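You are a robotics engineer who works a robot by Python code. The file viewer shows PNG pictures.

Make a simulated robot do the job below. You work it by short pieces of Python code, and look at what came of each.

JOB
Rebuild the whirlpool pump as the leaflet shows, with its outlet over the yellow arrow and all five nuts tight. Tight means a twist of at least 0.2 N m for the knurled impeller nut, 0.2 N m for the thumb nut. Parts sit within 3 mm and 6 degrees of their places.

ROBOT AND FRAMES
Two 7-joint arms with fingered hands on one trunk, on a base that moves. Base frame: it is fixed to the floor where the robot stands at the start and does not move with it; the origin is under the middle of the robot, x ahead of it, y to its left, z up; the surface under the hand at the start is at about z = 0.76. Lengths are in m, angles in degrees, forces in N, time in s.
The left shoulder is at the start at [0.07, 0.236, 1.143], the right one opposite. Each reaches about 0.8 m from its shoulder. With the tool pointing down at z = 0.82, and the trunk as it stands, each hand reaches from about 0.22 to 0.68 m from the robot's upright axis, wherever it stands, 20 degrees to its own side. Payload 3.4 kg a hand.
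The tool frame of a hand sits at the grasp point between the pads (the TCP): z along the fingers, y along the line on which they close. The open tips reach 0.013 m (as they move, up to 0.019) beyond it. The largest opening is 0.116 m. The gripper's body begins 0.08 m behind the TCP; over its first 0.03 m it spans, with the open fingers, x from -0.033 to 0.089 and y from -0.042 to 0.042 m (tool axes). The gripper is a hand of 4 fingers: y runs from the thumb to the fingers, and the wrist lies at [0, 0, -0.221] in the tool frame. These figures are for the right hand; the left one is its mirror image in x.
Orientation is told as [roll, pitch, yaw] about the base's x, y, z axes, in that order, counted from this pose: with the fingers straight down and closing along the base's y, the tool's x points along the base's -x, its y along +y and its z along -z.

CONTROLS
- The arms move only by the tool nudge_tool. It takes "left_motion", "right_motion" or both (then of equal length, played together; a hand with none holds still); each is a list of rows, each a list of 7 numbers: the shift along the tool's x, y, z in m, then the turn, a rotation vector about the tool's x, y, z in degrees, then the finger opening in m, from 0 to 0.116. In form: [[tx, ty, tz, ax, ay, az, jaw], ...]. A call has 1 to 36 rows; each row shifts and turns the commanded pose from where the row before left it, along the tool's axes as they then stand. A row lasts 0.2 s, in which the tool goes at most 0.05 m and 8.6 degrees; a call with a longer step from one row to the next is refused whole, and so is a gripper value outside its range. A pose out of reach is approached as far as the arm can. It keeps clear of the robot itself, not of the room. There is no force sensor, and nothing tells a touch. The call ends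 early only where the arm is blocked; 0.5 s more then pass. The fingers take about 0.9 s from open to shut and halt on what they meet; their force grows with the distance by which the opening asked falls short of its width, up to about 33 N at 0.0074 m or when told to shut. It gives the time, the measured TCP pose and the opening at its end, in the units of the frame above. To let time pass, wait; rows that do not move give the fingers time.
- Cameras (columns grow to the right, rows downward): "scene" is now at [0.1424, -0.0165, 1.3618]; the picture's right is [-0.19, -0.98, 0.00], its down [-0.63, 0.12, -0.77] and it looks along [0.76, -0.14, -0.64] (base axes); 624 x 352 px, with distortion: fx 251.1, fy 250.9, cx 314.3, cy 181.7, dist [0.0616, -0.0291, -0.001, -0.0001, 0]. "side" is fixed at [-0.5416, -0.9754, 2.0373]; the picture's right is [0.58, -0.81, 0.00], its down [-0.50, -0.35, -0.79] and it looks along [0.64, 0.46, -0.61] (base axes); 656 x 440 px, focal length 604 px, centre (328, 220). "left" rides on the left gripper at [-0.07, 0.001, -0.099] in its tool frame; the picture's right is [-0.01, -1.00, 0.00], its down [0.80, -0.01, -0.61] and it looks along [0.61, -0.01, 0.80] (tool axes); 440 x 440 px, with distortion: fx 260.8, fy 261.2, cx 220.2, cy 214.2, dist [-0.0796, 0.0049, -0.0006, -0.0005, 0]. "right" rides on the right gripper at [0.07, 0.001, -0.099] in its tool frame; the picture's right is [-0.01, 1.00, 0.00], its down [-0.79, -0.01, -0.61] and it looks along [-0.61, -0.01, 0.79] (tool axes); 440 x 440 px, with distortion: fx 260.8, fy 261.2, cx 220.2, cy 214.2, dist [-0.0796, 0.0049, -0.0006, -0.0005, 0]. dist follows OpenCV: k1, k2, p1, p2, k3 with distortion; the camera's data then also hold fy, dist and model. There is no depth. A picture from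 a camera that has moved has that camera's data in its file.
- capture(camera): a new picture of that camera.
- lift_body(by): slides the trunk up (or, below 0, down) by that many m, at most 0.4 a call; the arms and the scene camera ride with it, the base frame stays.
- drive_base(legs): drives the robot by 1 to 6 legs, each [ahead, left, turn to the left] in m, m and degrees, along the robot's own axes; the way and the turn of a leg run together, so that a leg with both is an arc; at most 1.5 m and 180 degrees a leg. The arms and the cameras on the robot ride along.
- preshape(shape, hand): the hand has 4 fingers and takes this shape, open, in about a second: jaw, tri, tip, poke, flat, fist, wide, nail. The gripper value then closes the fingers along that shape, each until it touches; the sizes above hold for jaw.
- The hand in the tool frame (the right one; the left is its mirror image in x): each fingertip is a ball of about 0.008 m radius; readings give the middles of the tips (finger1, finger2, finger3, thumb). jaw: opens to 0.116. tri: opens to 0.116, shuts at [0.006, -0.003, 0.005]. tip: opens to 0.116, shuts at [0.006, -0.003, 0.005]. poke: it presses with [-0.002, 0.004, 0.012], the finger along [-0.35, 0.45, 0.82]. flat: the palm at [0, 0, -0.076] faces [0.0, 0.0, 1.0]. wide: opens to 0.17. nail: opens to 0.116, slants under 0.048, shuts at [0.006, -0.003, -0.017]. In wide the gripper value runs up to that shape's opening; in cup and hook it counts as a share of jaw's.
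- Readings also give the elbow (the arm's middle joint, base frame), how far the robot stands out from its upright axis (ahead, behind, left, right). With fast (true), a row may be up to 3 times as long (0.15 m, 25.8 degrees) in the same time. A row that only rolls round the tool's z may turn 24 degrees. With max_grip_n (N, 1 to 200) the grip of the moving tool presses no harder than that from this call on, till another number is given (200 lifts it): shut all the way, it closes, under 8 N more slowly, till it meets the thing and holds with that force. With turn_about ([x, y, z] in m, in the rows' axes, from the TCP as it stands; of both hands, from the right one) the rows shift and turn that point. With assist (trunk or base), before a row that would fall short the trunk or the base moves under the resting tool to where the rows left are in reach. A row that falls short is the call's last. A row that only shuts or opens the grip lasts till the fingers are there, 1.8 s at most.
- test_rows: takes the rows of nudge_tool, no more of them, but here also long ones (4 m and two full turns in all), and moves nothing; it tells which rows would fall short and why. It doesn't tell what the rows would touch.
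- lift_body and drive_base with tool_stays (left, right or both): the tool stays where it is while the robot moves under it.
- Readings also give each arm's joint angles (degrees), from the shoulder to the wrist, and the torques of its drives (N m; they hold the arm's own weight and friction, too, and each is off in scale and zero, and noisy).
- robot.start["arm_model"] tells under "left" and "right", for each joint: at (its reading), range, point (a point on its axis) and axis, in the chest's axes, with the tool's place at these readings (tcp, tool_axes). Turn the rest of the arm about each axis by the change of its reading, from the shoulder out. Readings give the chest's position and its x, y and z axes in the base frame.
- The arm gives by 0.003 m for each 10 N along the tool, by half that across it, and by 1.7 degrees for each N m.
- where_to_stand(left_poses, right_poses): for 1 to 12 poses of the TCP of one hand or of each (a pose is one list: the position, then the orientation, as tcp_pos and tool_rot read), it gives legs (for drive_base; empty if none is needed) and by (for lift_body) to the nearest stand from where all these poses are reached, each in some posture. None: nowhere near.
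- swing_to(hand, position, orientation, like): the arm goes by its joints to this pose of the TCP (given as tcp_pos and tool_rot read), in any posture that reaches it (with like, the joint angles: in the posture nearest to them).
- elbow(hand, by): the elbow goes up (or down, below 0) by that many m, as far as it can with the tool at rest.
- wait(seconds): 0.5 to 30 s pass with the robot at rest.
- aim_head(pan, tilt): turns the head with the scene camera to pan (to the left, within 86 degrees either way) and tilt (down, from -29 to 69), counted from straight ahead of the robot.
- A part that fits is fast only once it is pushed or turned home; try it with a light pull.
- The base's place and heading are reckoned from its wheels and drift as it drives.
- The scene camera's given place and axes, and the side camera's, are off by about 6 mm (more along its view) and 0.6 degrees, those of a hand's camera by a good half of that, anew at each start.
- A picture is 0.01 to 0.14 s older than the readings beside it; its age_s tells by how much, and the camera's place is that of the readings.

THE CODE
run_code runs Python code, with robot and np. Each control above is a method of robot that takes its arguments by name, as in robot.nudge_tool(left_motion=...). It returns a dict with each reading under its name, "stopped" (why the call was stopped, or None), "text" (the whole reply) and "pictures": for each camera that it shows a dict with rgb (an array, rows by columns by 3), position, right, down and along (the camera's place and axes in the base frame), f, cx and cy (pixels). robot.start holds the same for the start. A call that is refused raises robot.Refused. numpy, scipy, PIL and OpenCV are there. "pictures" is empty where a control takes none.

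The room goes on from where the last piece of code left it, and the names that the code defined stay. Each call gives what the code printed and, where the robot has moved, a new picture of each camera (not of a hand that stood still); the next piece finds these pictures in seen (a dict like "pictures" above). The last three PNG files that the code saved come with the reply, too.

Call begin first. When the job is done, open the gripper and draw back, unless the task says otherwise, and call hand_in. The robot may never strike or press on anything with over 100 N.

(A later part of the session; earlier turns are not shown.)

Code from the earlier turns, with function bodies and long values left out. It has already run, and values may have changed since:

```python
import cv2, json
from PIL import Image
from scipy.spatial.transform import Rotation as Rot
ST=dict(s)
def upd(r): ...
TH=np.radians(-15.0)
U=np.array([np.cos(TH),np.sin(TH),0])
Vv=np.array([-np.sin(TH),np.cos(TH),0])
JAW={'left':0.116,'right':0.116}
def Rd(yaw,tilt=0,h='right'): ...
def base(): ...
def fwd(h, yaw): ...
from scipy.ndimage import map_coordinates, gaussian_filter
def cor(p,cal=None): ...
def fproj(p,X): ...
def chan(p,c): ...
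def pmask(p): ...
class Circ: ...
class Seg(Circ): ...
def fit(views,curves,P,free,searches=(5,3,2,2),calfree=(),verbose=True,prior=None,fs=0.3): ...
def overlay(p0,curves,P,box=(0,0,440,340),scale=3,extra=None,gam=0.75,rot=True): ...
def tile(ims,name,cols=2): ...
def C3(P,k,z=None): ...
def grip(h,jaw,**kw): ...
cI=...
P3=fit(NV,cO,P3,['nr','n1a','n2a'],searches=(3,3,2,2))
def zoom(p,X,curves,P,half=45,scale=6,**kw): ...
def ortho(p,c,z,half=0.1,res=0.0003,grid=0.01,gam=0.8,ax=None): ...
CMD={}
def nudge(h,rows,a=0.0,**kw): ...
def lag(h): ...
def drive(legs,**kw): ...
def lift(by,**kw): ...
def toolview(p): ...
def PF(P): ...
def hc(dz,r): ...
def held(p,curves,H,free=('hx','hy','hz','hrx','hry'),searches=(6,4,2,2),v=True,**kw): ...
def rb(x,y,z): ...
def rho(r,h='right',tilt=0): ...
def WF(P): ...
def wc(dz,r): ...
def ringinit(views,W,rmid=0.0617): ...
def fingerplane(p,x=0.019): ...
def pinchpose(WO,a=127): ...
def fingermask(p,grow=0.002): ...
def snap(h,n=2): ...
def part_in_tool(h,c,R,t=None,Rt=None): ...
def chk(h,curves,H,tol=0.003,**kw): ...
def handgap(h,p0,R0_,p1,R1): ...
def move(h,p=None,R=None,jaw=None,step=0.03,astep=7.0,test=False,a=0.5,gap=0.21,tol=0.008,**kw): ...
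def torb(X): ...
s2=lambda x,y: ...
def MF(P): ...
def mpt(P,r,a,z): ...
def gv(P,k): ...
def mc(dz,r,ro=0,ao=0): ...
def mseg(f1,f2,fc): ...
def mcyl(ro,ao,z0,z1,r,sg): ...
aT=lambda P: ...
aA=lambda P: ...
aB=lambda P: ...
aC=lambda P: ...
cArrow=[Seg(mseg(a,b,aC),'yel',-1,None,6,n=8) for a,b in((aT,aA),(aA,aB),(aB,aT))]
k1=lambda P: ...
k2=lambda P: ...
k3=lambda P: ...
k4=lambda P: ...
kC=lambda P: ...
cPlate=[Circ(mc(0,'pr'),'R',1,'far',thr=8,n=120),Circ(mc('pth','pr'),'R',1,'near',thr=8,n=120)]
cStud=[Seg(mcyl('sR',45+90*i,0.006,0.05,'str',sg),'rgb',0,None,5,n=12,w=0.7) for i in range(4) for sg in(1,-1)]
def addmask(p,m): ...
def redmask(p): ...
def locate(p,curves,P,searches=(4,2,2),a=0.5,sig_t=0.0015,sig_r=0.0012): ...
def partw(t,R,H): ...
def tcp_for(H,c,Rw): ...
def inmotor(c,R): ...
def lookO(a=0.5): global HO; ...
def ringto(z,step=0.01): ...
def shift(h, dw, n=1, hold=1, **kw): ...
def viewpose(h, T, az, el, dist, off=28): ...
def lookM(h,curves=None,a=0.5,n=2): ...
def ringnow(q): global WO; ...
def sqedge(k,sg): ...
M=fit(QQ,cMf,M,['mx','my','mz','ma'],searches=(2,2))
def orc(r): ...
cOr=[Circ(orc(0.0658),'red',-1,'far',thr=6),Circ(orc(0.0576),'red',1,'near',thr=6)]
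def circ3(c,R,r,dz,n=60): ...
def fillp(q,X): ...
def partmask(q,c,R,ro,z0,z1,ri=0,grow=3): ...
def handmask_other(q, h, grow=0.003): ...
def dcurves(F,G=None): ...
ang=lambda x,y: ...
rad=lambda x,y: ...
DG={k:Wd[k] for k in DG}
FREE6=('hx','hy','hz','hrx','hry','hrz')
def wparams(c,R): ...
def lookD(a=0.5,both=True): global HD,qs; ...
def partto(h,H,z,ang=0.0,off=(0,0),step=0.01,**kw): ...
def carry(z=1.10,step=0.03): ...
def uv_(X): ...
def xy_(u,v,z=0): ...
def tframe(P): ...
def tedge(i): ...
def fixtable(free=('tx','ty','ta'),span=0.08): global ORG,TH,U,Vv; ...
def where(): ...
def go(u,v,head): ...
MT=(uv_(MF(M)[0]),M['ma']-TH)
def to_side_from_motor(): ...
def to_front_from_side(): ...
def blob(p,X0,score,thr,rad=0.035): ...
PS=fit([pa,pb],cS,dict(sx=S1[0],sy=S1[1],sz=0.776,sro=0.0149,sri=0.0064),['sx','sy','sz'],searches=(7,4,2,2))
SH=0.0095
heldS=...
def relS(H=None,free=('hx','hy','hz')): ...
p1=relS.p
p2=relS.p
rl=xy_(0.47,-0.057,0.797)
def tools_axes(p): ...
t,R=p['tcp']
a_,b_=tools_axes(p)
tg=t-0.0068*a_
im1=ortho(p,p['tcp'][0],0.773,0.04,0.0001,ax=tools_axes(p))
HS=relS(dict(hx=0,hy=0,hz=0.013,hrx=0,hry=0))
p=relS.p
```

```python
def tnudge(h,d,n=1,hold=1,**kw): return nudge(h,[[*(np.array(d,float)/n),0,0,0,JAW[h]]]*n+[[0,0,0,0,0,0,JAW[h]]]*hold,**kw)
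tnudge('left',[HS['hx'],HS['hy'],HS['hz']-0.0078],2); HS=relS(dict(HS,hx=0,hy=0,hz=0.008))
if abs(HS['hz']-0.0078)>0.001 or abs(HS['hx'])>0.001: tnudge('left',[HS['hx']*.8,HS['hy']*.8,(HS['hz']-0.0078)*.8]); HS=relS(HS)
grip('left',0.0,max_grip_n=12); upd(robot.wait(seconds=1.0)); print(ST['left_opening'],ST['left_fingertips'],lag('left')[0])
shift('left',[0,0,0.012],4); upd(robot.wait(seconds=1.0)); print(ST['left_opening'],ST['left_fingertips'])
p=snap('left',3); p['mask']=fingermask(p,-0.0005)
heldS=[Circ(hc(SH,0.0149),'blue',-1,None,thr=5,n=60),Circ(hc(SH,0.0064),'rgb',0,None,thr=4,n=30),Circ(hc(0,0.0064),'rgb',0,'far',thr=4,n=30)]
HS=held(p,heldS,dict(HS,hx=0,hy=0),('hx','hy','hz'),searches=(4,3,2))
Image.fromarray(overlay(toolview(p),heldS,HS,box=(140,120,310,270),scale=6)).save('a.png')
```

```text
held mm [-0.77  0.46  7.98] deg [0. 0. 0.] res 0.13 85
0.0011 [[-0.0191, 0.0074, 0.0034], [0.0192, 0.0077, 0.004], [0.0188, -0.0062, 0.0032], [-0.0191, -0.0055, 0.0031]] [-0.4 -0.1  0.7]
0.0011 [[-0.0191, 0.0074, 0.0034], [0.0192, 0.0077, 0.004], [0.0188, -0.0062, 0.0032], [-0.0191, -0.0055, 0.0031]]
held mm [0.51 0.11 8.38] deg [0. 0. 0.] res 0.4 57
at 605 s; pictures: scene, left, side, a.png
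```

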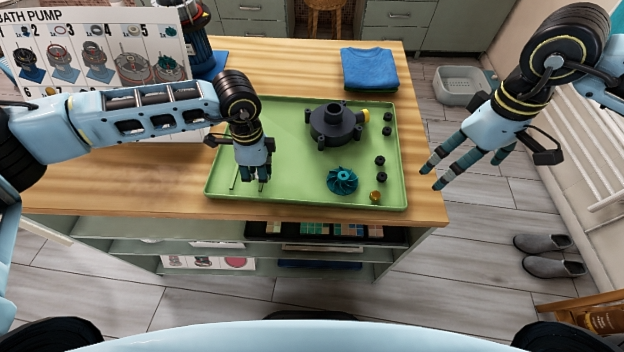

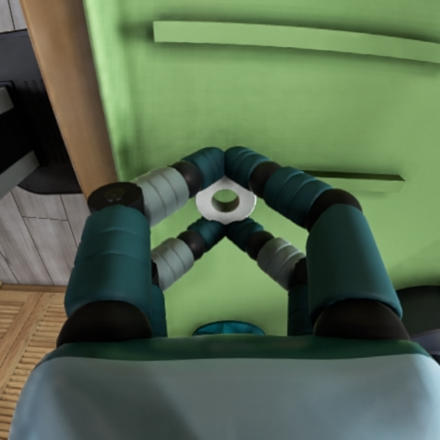

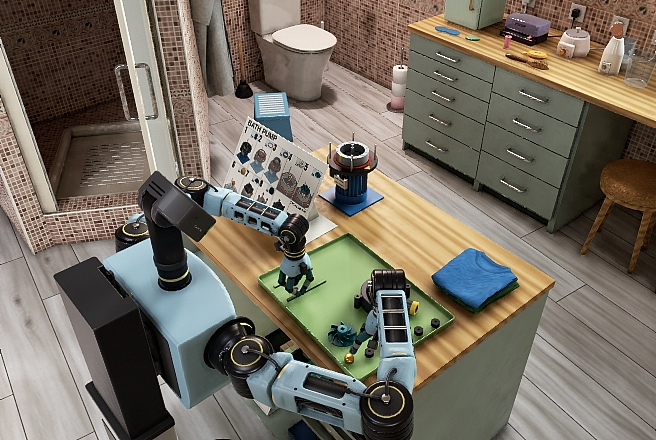

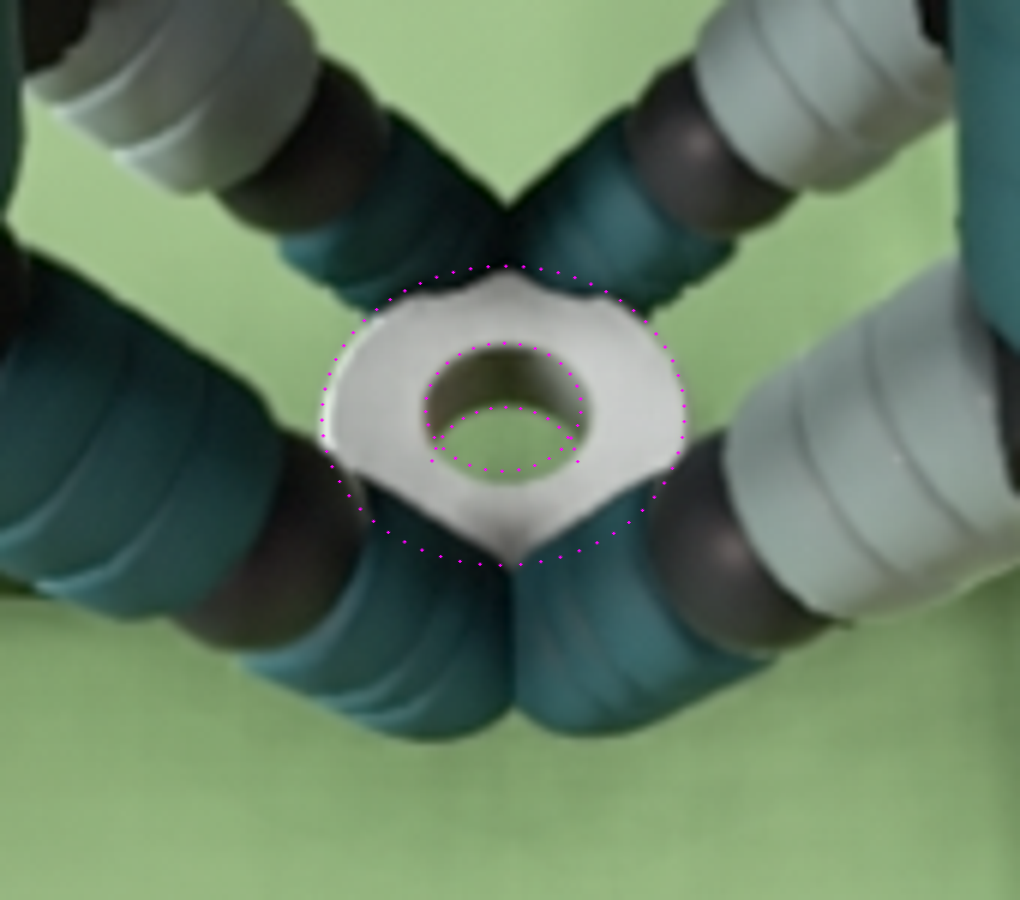

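```python
heldS=[Circ(hc(SH,0.0149),'blue',-1,None,thr=5,n=60),Circ(hc(SH,0.0068),'rgb',0,None,thr=4,n=30),Circ(hc(0,0.0068),'rgb',0,'far',thr=4,n=30,mar=1.0)]
def chkS():
    global HS
    p=snap('left',2); p['mask']=fingermask(p,-0.0005); H=held(p,heldS,HS,('hx','hy','hz'),searches=(4,3,2),prior={'hz':(HS['hz'],0.002)})
    assert len(np.concatenate(fit.r))>30 and abs(H['hz']-HS['hz'])<0.003 and abs(H['hx']-HS['hx'])<0.002,'seal moved'; HS=H; return p
chkS()
t=CMD['left'][0]; move('left',[t[0],t[1],0.88],step=0.012); move('left',rb(0.39,0.27,0.92),rho(150,'left'),step=0.02,astep=5); chkS()
I0=C3(PS,'s')+(0.468-0.434)*U+(-0.245+0.1255)*Vv; I0[2]=0.794
move('right',I0+[0,0,0.11]-0.08*Vv,rho(25)); move('right',I0+[0,0,0.06],rho(25)); pa=snap('right')
move('right',I0+[0,0,0.06],rho(105)); pb=snap('right')
def vfit(views,curves,P,free,grid,**kw):
    best=None
    for g in grid:
        try: Q=fit(views,curves,dict(P,**g),free,verbose=False,**kw)
        except Exception: continue
        r=np.abs(np.concatenate(fit.r)); sc_=(r<0.5).sum()
        if best is None or sc_>best[0]: best=(sc_,Q,len(r))
    print('inliers',best[0],'of',best[2],{k:round(float(best[1][k]),4) for k in free}); return best[1]
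I1=blob(pa,I0-[0,0,0.015],chan(pa,'teal'),25,0.04); I1[2]=0.794; print(I1-I0)
PI=dict(P3,ix=I0[0],iy=I0[1],iz=0.794,ia=0.037+TH-np.radians(-15))
PI=vfit([pa,pb],cI,PI,['ix','iy','iz','ia'],[dict(ix=I0[0]+dx,iy=I0[1]+dy) for dx in(-0.003,0.003) for dy in(-0.003,0.003)],searches=(7,4,2,2))
tile([zoom(q,C3(PI,'i'),cI,PI,75,5) for q in(pa,pb)],'a.png')
```

```text
held mm [-0.19  0.17  8.11] deg [0. 0. 0.] res 0.33 55
held mm [-1.78  0.44  6.13] deg [0. 0. 0.] res 0.13 48
[-0.0071 -0.0032  0.    ]
inliers 61 of 138 {'ix': 0.3764, 'iy': -0.376, 'iz': 0.7937, 'ia': 5059072104.7474}
at 618 s; pictures: scene, right, left, side, a.png
```

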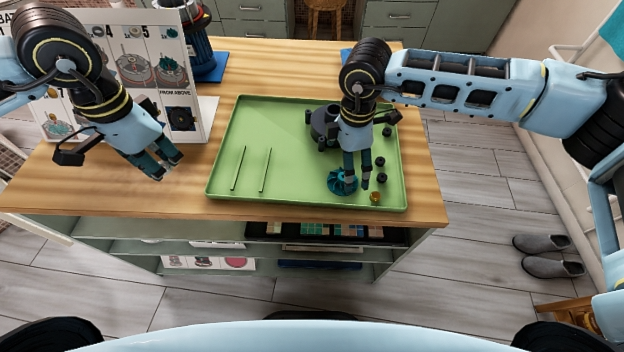

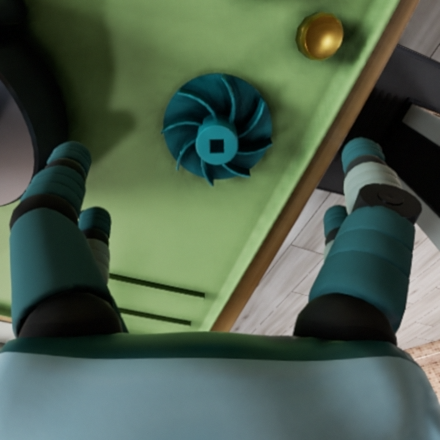

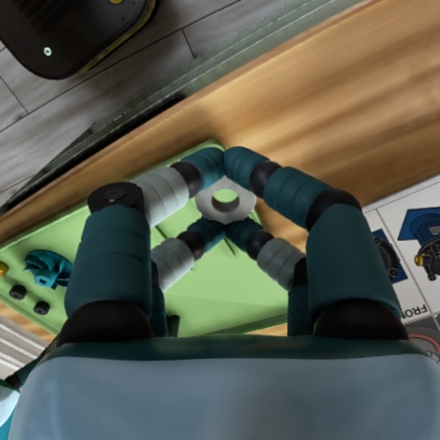

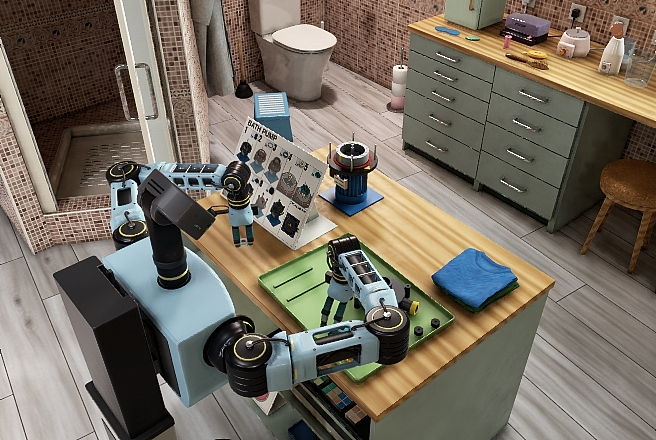

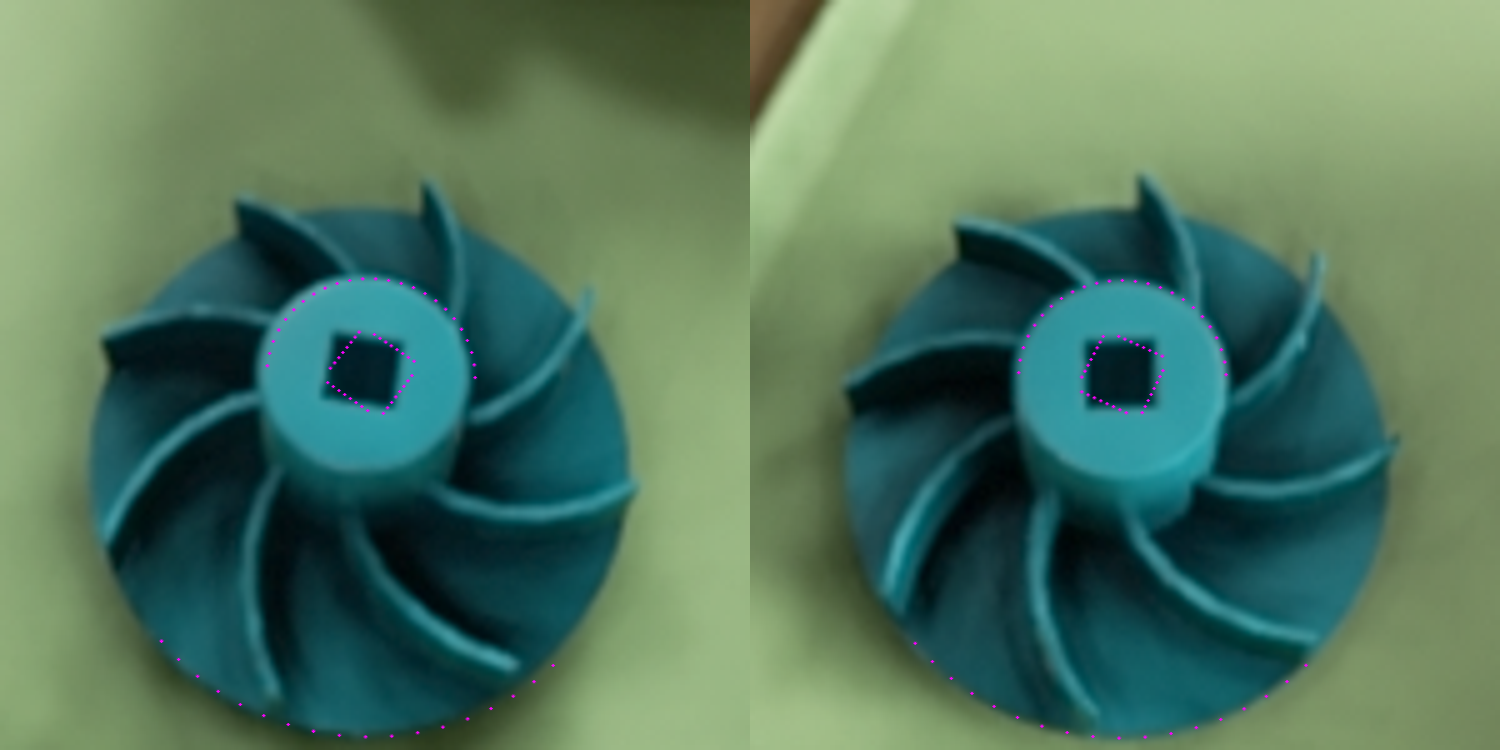

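```python
_fit0=fit
def fit(views,curves,P,free,prior=None,**kw):
    pr={k:(P[k],0.01 if not(k.endswith('a') or k[-2:] in('rx','ry','rz') or k in('l0','l1')) else (0.2 if abs(P[k])<7 else 5)) for k in free}; pr.update(prior or {})
    Q=_fit0(views,curves,P,free,prior=pr,**kw); return Q
_fit0.__globals__['fit']=fit
PI['ia']=np.radians(base()[1]+105-90)
PI=fit([pa,pb],cI,PI,['ix','iy','iz','ia'],searches=(4,3,2,2))
IH=0.028
def icurves(F):
    def cc(dz,r):
        def fn(P,p):
            c,R=F(P); return c+R[:,2]*dz,r,R
        return fn
    L=[Circ(cc(IH,0.0138),'G',-1,'far',thr=3,n=48),Circ(cc(0.0,0.0399),'teal',-1,'near',thr=3,n=90),Circ(cc(0.002,0.0399),'teal',-1,'far',thr=3,n=90)]
    for i in range(4):
        def fn(P,p,i=i):
            c,R=F(P); a=np.pi/2*i; o=R@[np.cos(a),np.sin(a),0]; t=R@[-np.sin(a),np.cos(a),0]; m=c+R[:,2]*IH+0.0046*o; return m-0.0046*t,m+0.0046*t,o
        L.append(Seg(fn,'G',1,None,3,n=8))
    return L
heldI=icurves(PF); worldI=icurves(WF)
Ic=C3(PI,'i')-[0,0,IH]; RIw=Rot.from_euler('z',PI['ia']).as_matrix(); RI=Rd(np.degrees(PI['ia']))
move('right',Ic+[0,0,0.075],RI); grip('right',0.034)
move('right',Ic+[0,0,0.040],RI,step=0.008)
def relI(H,free=('hx','hy','hz','hrz'),**kw):
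    p=snap('right',2); H=held(p,heldI,H,free,searches=(5,3,2),**kw); relI.p=p; return H
HI=relI(part_in_tool('right',Ic,RIw))
tnudge('right',[HI['hx'],HI['hy'],HI['hz']-0.029],3); HI=relI(dict(HI,hx=0,hy=0,hz=0.029)); print(lag('right')[0])
Image.fromarray(overlay(toolview(relI.p),heldI,HI,box=(110,70,330,280),scale=5)).save('a.png')
```

```text
n 148 med 0.256 per view [1.15, 0.17]
{'ix': 0.3762, 'iy': -0.376, 'iz': 0.7942, 'ia': 0.0328}
held mm [ 0.37  0.7  40.1 ] deg [ 0.    0.1  -0.17] res 0.17 109
held mm [-0.62  0.26 29.84] deg [0.   0.1  1.16] res 0.19 99
[-0.6  0.3  0.8]
at 626 s; pictures: scene, right, side, a.png
```

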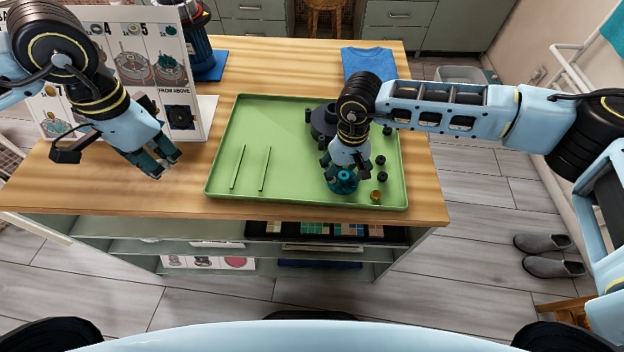

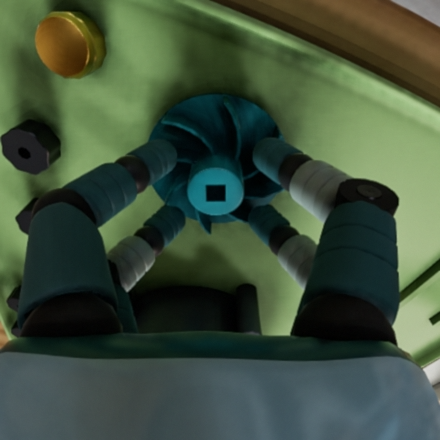

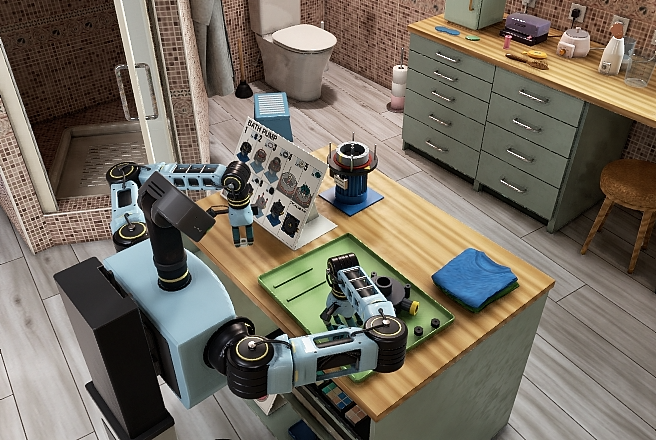

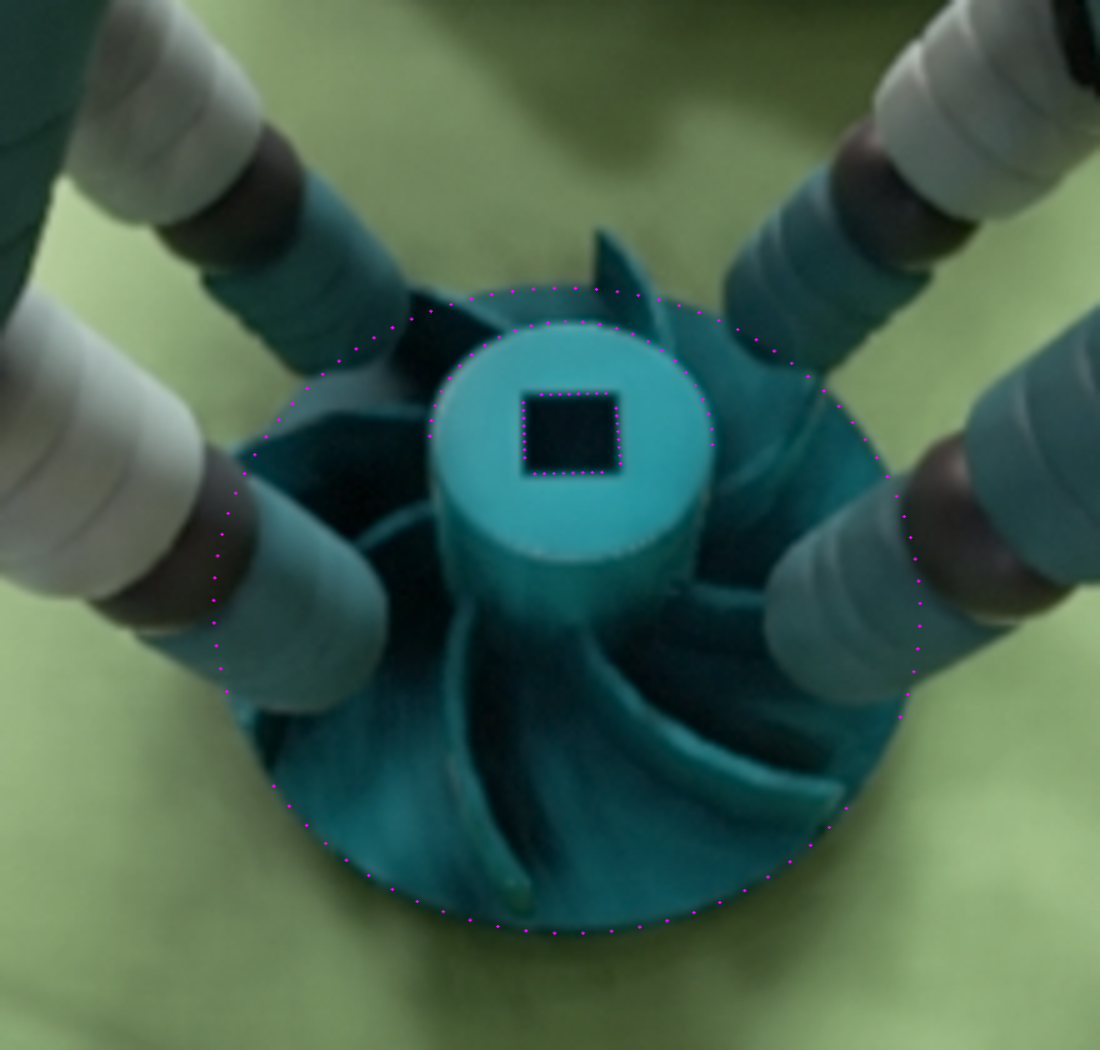

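```python
tnudge('right',[HI['hx']*.7,HI['hy']*.7,HI['hz']-0.0275],2); HI=relI(dict(HI,hz=0.0275)); print(lag('right')[0])
grip('right',0.0,max_grip_n=15); upd(robot.wait(seconds=1.0)); print(ST['right_opening'],ST['right_fingertips'],lag('right')[0])
HI=relI(HI,FREE6); p1=relI.p
shift('right',[0,0,0.010],4); upd(robot.wait(seconds=1.0)); print(ST['right_opening'],ST['right_fingertips'])
HI=relI(HI,FREE6)
tile([overlay(toolview(q),heldI,HI,box=(110,70,330,280),scale=4) for q in(p1,relI.p)],'a.png')
```

```text
held mm [-0.27  0.81 27.77] deg [0.   0.1  0.97] res 0.19 98
[ 0.  -1.4  2.1]
0.0062 [[0.019, 0.0047, 0.0032], [-0.0192, 0.0104, 0.0037], [-0.0192, -0.0123, 0.0048], [0.0181, -0.0053, 0.0018]] [ 0.5 -1.8  1.8]
held mm [-2.96  0.07 26.54] deg [ 0.2  -1.02  0.45] res 0.11 51
0.0061 [[0.019, 0.0047, 0.0032], [-0.0188, 0.0099, 0.0041], [-0.0192, -0.0123, 0.0048], [0.0181, -0.0053, 0.0018]]
held mm [-4.24  1.38 27.02] deg [ 2.84 -5.9  -0.21] res 0.18 50
at 631 s; pictures: scene, right, side, a.png
```

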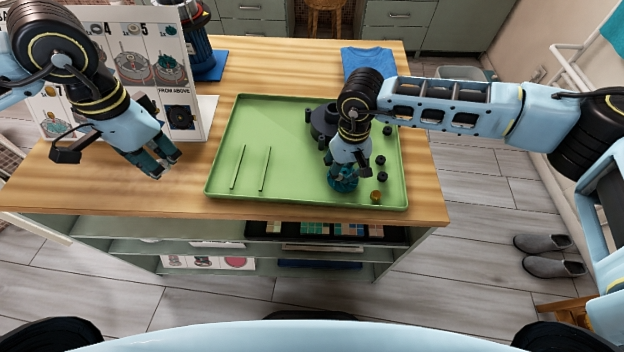

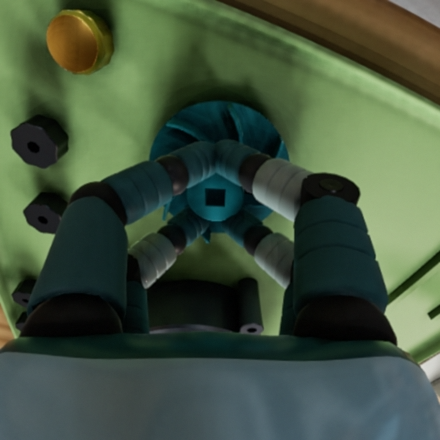

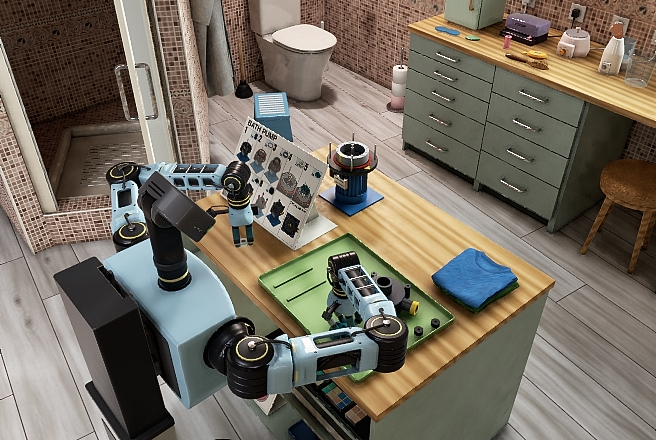

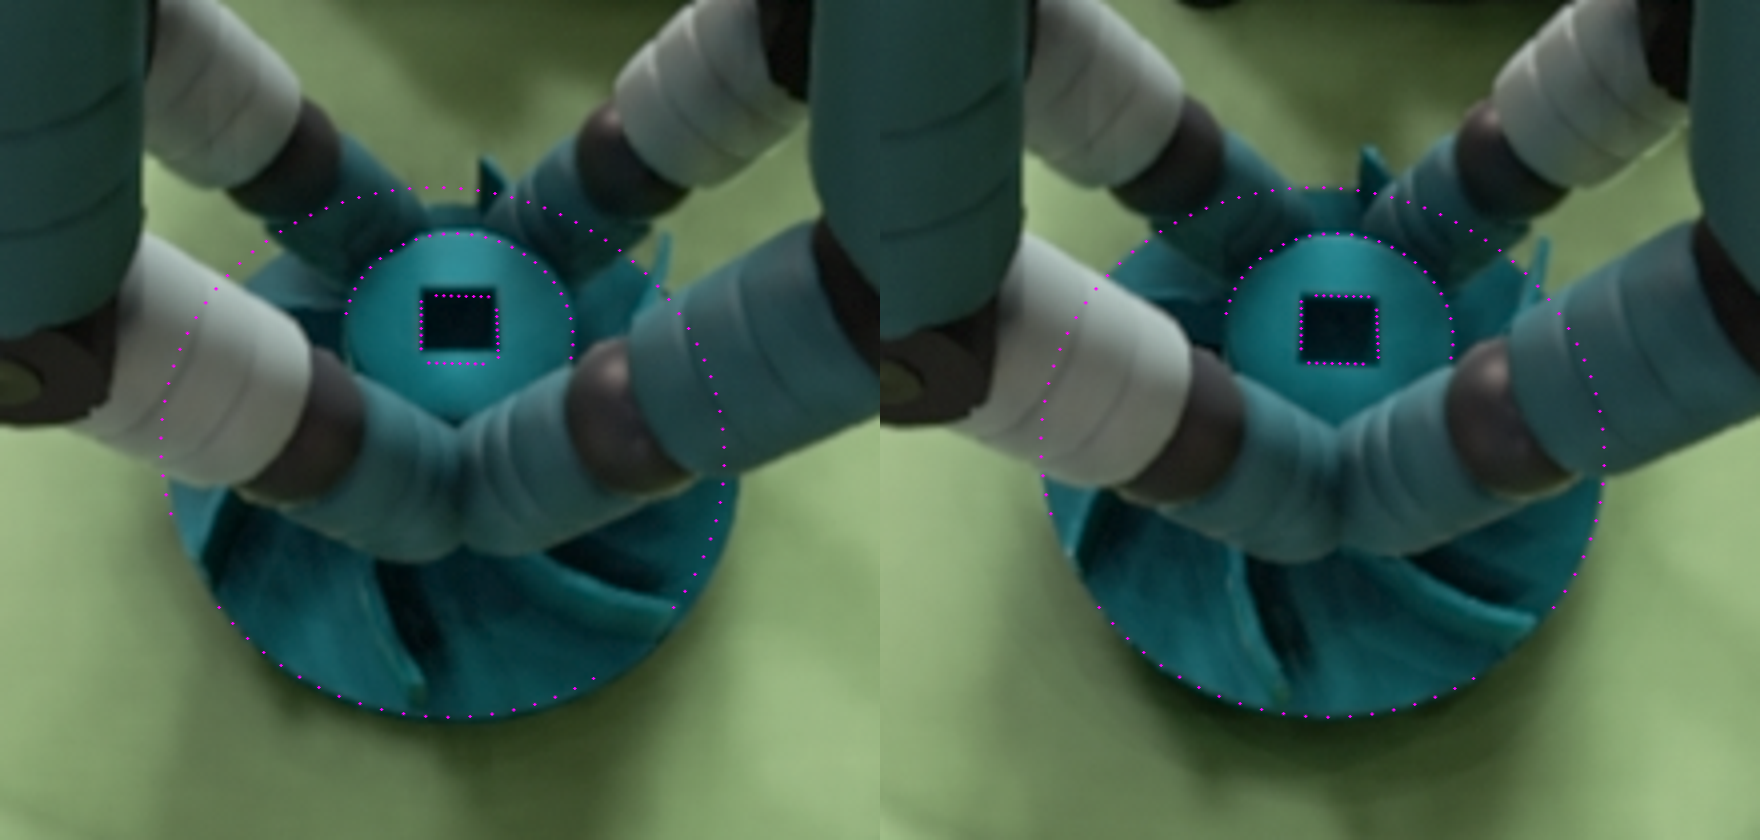

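```python
shift('right',[0,0,-0.0085],4); grip('right',0.042); upd(robot.wait(seconds=0.5))
shift('right',[0,0,0.018],3)
HI=relI(dict(hx=-0.002,hy=0,hz=0.047,hrx=0,hry=0,hrz=0))
tnudge('right',[HI['hx']-0.019,HI['hy'],0],3); HI=relI(dict(HI,hx=0.019,hy=0))
tnudge('right',[HI['hx']-0.019,HI['hy'],HI['hz']-0.0282],4); HI=relI(dict(HI,hx=0.019,hy=0,hz=0.028)); print(lag('right')[0])
if abs(HI['hx']-0.019)>0.0006 or abs(HI['hz']-0.028)>0.0008:
    tnudge('right',[(HI['hx']-0.019)*.8,HI['hy']*.8,(HI['hz']-0.028)*.8]); HI=relI(HI)
Image.fromarray(overlay(toolview(relI.p),heldI,HI,box=(110,50,330,260),scale=5)).save('a.png')
```

```text
held mm [-1.37  1.28 46.66] deg [ 0.    0.   -4.19] res 0.19 111
held mm [19.86  0.49 44.84] deg [ 0.   0.  -3.8] res 0.18 108
held mm [19.01 -0.22 29.17] deg [ 0.    0.   -3.81] res 0.22 109
[-0.6 -1.5  0.4]
held mm [19.24 -0.94 27.45] deg [ 0.    0.   -3.31] res 0.22 111
at 638 s; pictures: scene, right, side, a.png
```

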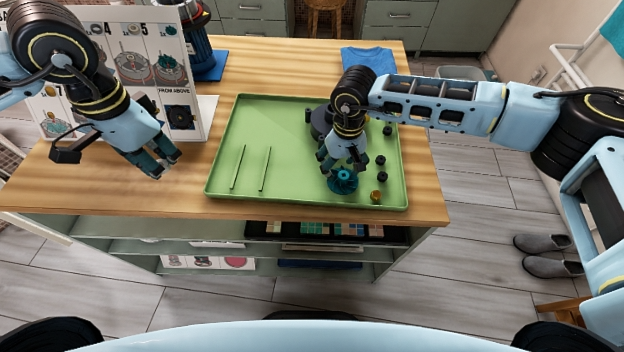

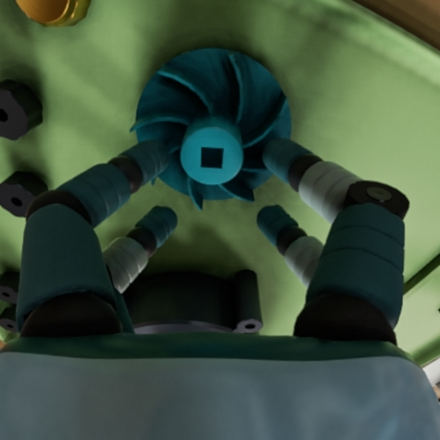

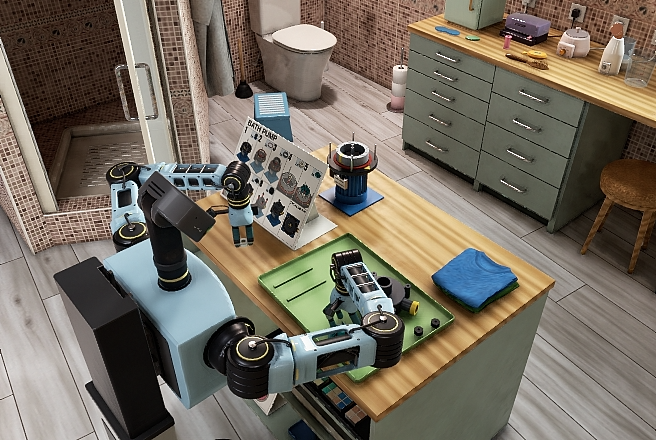

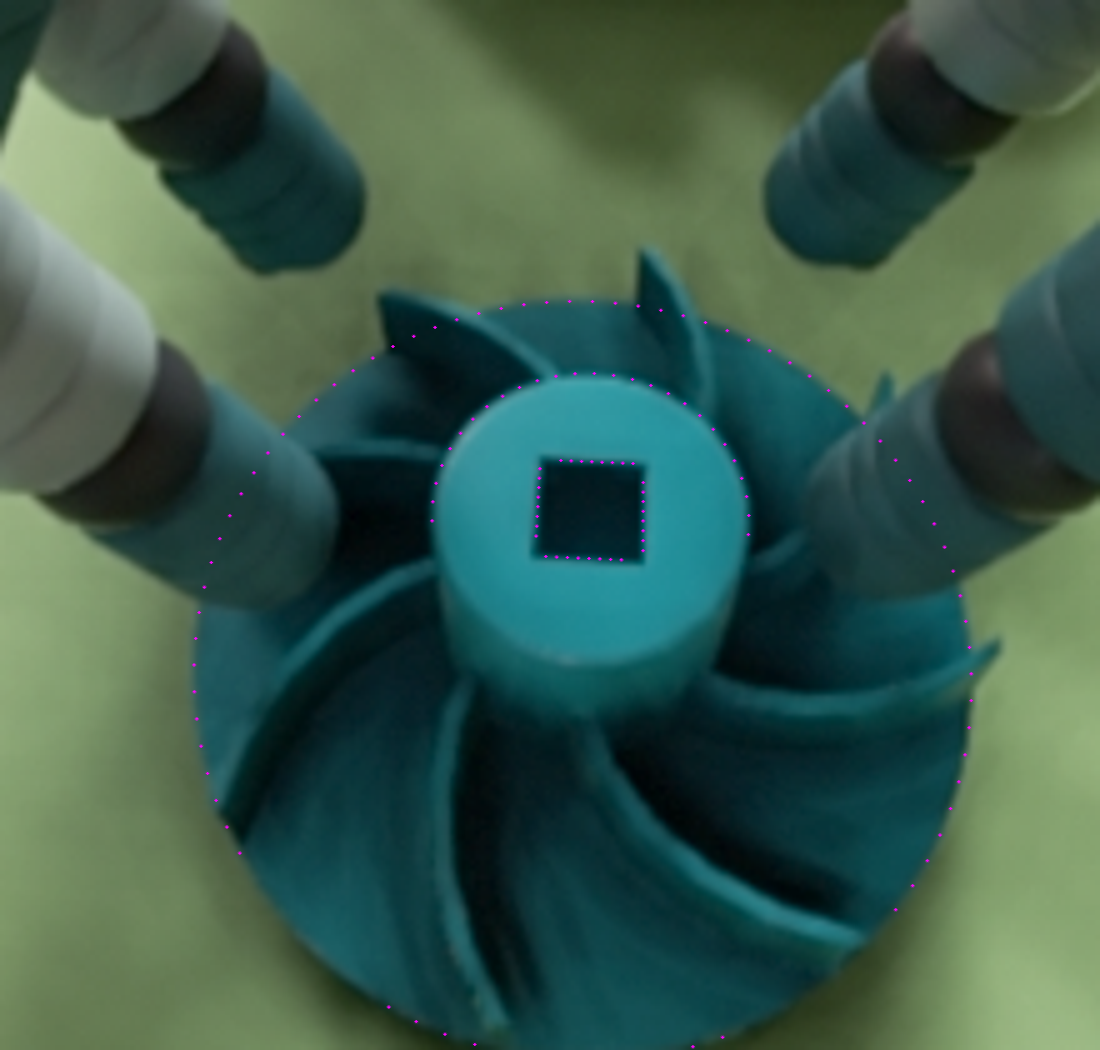

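```python
grip('right',0.018,max_grip_n=15); upd(robot.wait(seconds=1.0)); print(ST['right_opening'],ST['right_fingertips'],lag('right')[0])
HI=relI(HI,FREE6); p1=relI.p; H1=dict(HI)
shift('right',[0,0,0.010],4); upd(robot.wait(seconds=1.0)); print(ST['right_opening'],ST['right_fingertips'])
HI=relI(HI,FREE6)
tile([overlay(toolview(p1),heldI,H1,box=(110,40,330,260),scale=4),overlay(toolview(relI.p),heldI,HI,box=(110,40,330,260),scale=4)],'a.png')
for k in range(2):
    rows=[]
    for j in range(4): rows+=[[0.006,0,0,0,0,-5,0.018]]*2+[[-0.006,0,0,0,0,0,0.018]]*4+[[0.006,0,0,0,0,5,0.018]]*2
    t,R=CMD['right']; nudge('right',rows); move('right',t,R); HI=relI(HI,FREE6)
```

```text
0.022 [[0.0184, 0.02, 0.0046], [-0.0196, 0.0067, -0.001], [-0.0187, -0.0058, 0.0007], [0.0176, -0.0183, 0.0037]] [-0.1 -0.5 -0.5]
held mm [19.11  0.74 26.17] deg [-0.69 -0.73 -5.52] res 0.17 96
0.022 [[0.0184, 0.02, 0.0046], [-0.0196, 0.0067, -0.001], [-0.0187, -0.0058, 0.0007], [0.0176, -0.0183, 0.0037]]
held mm [19.08  0.74 26.19] deg [-0.7  -0.79 -5.62] res 0.15 95
held mm [19.01  0.92 26.38] deg [-0.25 -0.89 -6.1 ] res 0.17 95
held mm [18.99  0.82 26.41] deg [ 0.02 -0.9  -5.75] res 0.15 96
at 658 s; pictures: scene, right, side, a.png
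```

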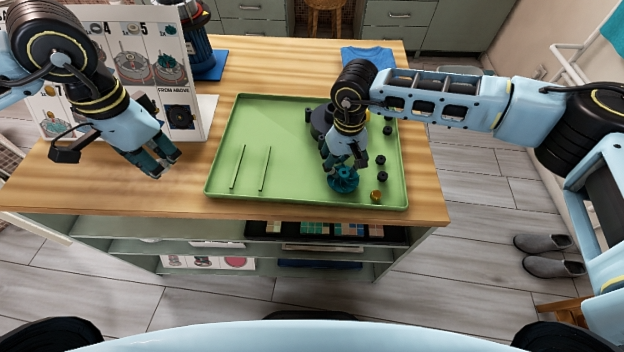

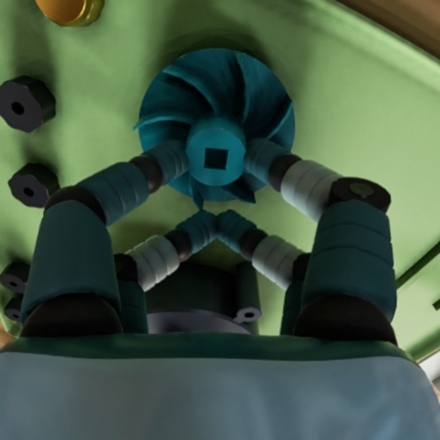

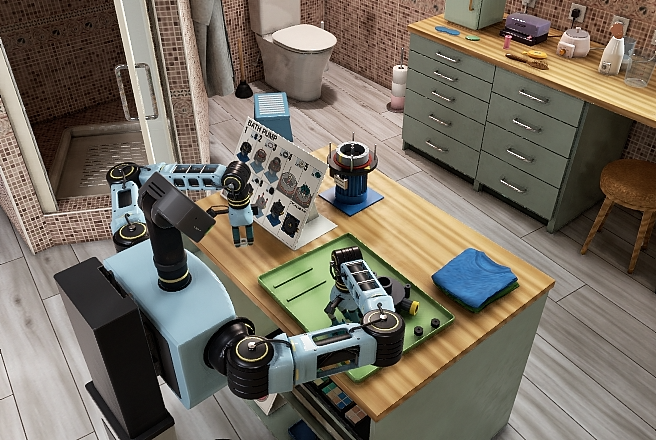

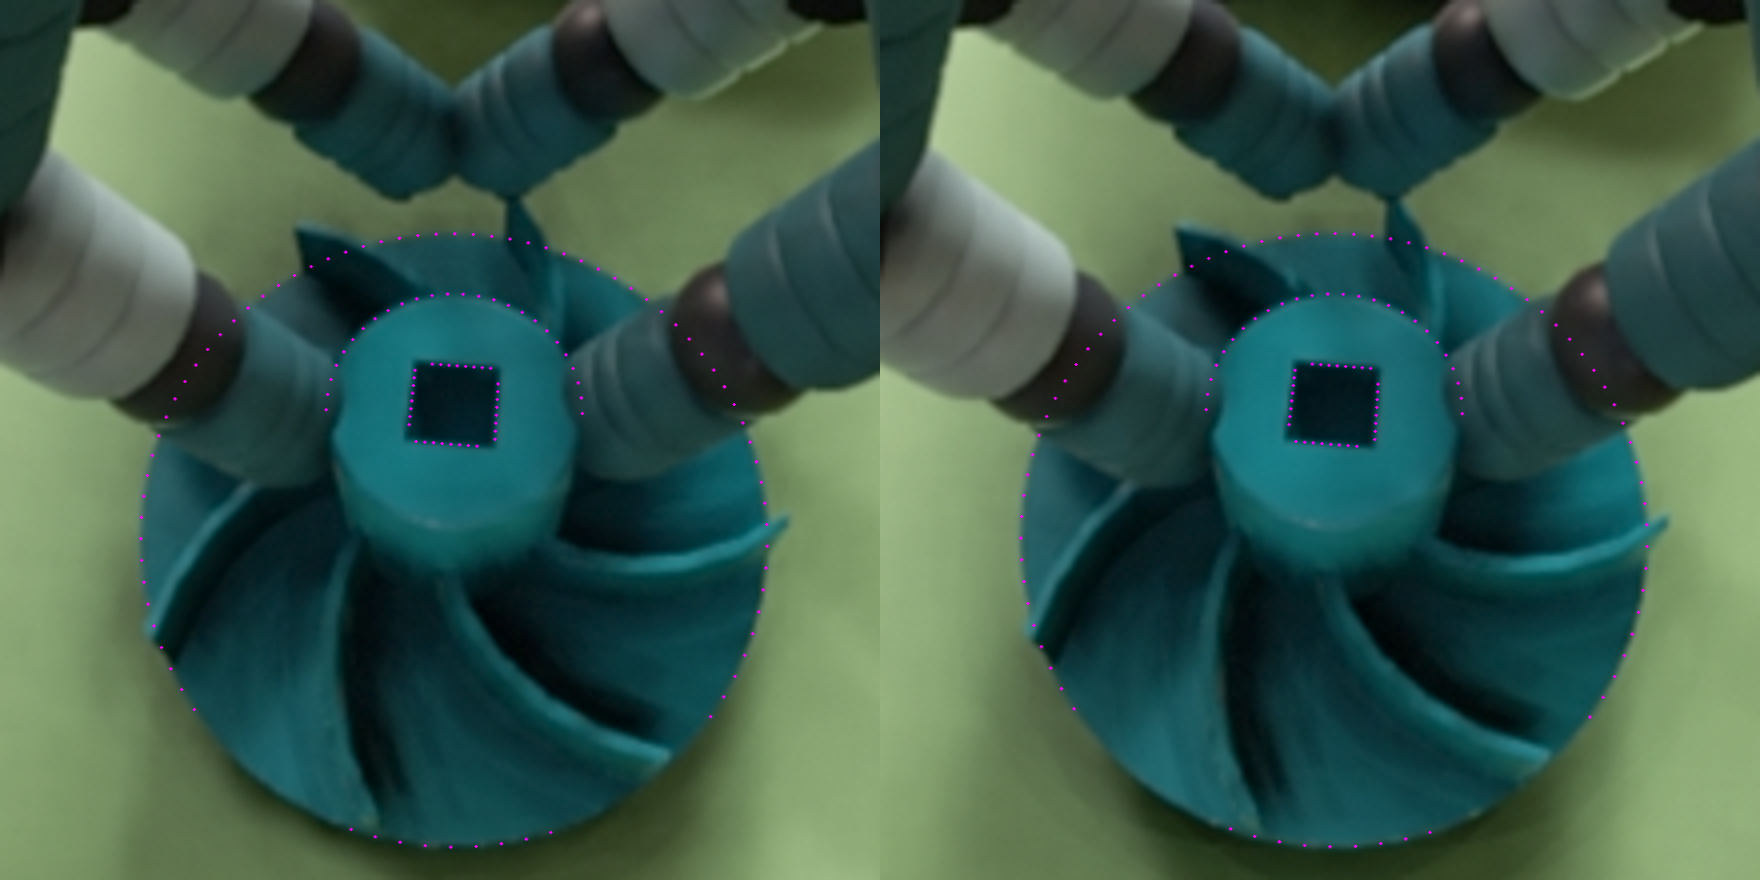

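```python
def chkS():
    global HS
    p=snap('left',2); p['mask']=fingermask(p,-0.0005); H=held(p,heldS,dict(HS,hz=0.0082),('hx','hy'),searches=(4,3,2),v=False)
    assert len(np.concatenate(fit.r))>30 and abs(H['hx'])<0.003,'seal moved'; HS=H; print('seal',np.round([H['hx']*1e3,H['hy']*1e3],2),end=' '); return p
def chkI():
    global HI
    H=relI(HI,FREE6); assert len(np.concatenate(fit.r))>30 and abs(H['hz']-HI['hz'])<0.003,'impeller moved'; HI=H
def both_ok(): chkS(); chkI()
t=CMD['right'][0]; move('right',[t[0],t[1],0.90],step=0.012)
carry(0.92,0.018); lift(0.18); both_ok()
def to_motor(ok,start='front'):
    if start=='front':
        go(0.025,-0.475,0); ok(); go(0.13,-0.715,45); go(0.37,-0.815,90); ok(); fixtable()
    go(1.10,-0.815,90); fixtable(); go(1.36,-0.72,135); go(1.46,-0.48,180); ok(); go(1.46,0.24,180); fixtable()
    go(1.378,0.251,180); ok(); fixtable(span=0.03)
    c=xy_(*MT[0]); M.update(mx=c[0],my=c[1],ma=MT[1]+TH)
to_motor(both_ok)
```

```text
seal [0.09 0.32] held mm [18.87  0.79 26.38] deg [-0.07 -0.99 -5.94] res 0.16 90
seal [-0.05  0.19] held mm [18.71  0.82 27.3 ] deg [ 2.91 -0.83 -5.35] res 0.15 98
seal [0.2  0.16] held mm [18.76  0.61 27.01] deg [ 1.03 -0.5  -6.72] res 0.17 98
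table fix: shift [-0.012  0.032] turn 2.4 score 26.0 n 90
at u,v,head 0.361 -0.788 89.3 t 675.9
table fix: shift [-0.025 -0.015] turn 0.0 score 24.9 n 124
at u,v,head 1.102 -0.818 90.4 t 680.6
seal [ 0.75 -1.27] held mm [18.5   0.48 28.02] deg [ 0.15 -0.7  -5.96] res 0.2 86
table fix: shift [ 0.016 -0.017] turn 1.8 score 18.8 n 113
at u,v,head 1.477 0.24 177.1 t 692.1
seal [ 0.12 -1.32] held mm [18.37  0.47 27.94] deg [ 0.51 -1.13 -7.88] res 0.22 91
table fix: shift [0.006 0.001] turn 0.1 score 23.9 n 126
at u,v,head 1.381 0.254 180.2 t 694.2
at 694 s; pictures: scene, right, left, side
```

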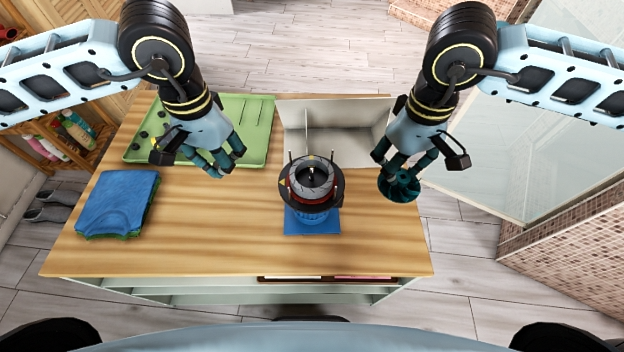

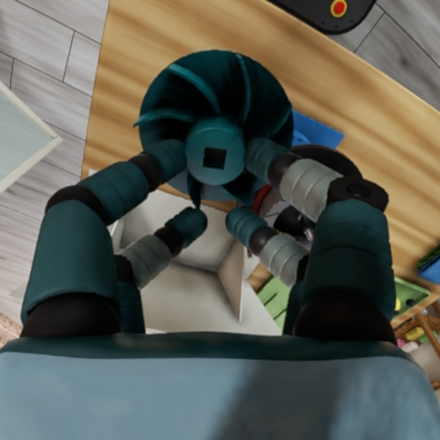

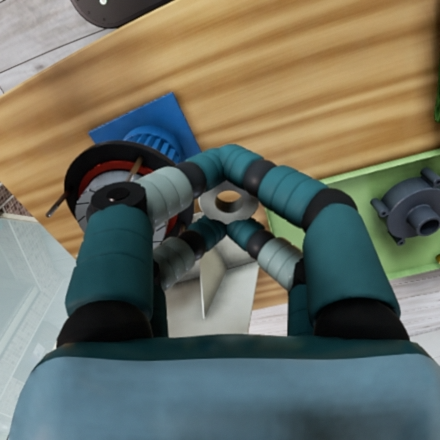

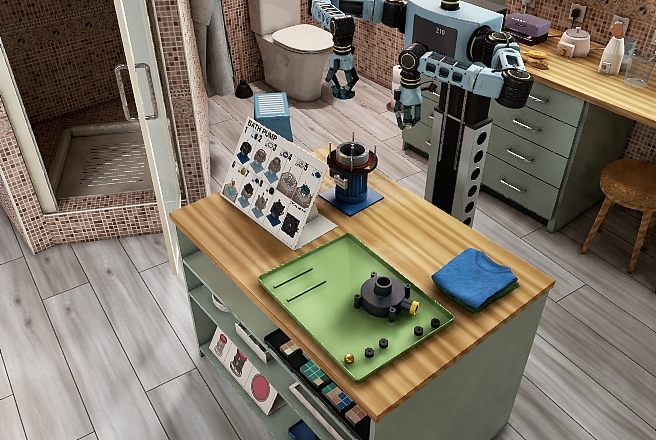

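```python
print(ST['right_opening'],ST['right_fingertips'],ST['left_fingertips'])
grip('right',0.0,max_grip_n=18); chkI(); print(ST['right_opening'],ST['right_fingertips'])
move('right',rb(0.40,-0.24,1.08),rho(45),step=0.02,astep=4)
OCC=[(0.0558,0.007,0.039)]
def visM(P,p,X):
    c,R=MF(P); Xl=(X-c)@R; o=(p['position']-c)@R; ok=np.ones(len(X),bool)
    for r,z0,z1 in OCC:
        for z in np.linspace(z0,z1,6):
            f=(z-Xl[:,2])/(o[2]-Xl[:,2]); Y=Xl+(o-Xl)*f[:,None]; ok&=~((f>0.003)&(np.hypot(Y[:,0],Y[:,1])<r+0.0012))
    return ok
def withvis(cs):
    import copy; out=[]
    for cu in cs: k=copy.copy(cu); k.vis=visM; out.append(k)
    return out
def DF(P):
    c,R=MF(P); return c+R@np.array([0,-0.0003,0.007]),R@Rot.from_euler('z',-0.24,degrees=True).as_matrix()
Lm,Cm=dcurves(DF,DG)
cM2=withvis(cArrow+cPlate+cStud+cOr)+Lm+Cm[:2]
def gridlocate(p,curves,P,span=0.012,st=0.003,angs=(-2,0,2)):
    q=cor(p); q['_ch']=p.setdefault('_ch',{}); best=None
    a=chan(p,'rgb'); G=np.sqrt((cv2.Sobel(a,cv2.CV_32F,1,0)**2+cv2.Sobel(a,cv2.CV_32F,0,1)**2).sum(2)); G=gaussian_filter(np.minimum(G,np.percentile(G,95))*~pmask(p),1.5)
    X=np.concatenate([cu.pts(P,q,cu.sample(P,q)[0])[0] for cu in curves if len(cu.sample(P,q)[0])])
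    for dx in np.arange(-span,span+1e-4,st):
        for dy in np.arange(-span,span+1e-4,st):
            uv=fproj(q,X+[dx,dy,0]); v=map_coordinates(G,uv.T[::-1],order=1).mean()
            if best is None or v>best[0]: best=(v,dx,dy)
    return dict(P,mx=P['mx']+best[1],my=P['my']+best[2])
MV=[]
for r_,z in [(175,0.13),(100,0.12)]:
    move('left',mpt(M,0,0,z)+0.015*fwd('left',r_+base()[1]),rho(r_,'left'),step=0.02,astep=5,gap=0.18); MV.append(snap('left',2))
M0=gridlocate(MV[0],cM2,M,st=0.002); print(M0['mx']-M['mx'],M0['my']-M['my'])
M=fit(MV,cM2,M0,['mx','my','mz','ma'],searches=(5,3,2,2))
tile([overlay(p,cM2,M,scale=2.2,gam=0.6) for p in MV],'a.png')
```

```text
0.0197 [[0.0187, 0.0196, 0.005], [-0.0199, 0.012, 0.0033], [-0.0194, -0.0116, 0.0035], [0.0187, -0.0192, 0.0058]] [[-0.0189, 0.004, 0.0032], [0.019, 0.0052, 0.0026], [0.0189, -0.0058, 0.0043], [-0.0206, -0.0018, 0.0026]]
held mm [18.36  0.73 27.41] deg [-0.25 -1.15 -7.13] res 0.24 90
0.0184 [[0.0183, 0.0191, 0.0037], [-0.0185, 0.0041, -0.0004], [-0.0189, -0.0043, 0.0], [0.0191, -0.0182, 0.0045]]
-0.0020000000000000018 0.0
n 446 med 0.228 per view [0.24, 0.21]
{'mx': 0.902, 'my': -0.001, 'mz': 0.9215, 'ma': 2.9792}
at 704 s; pictures: scene, right, left, side, a.png
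```

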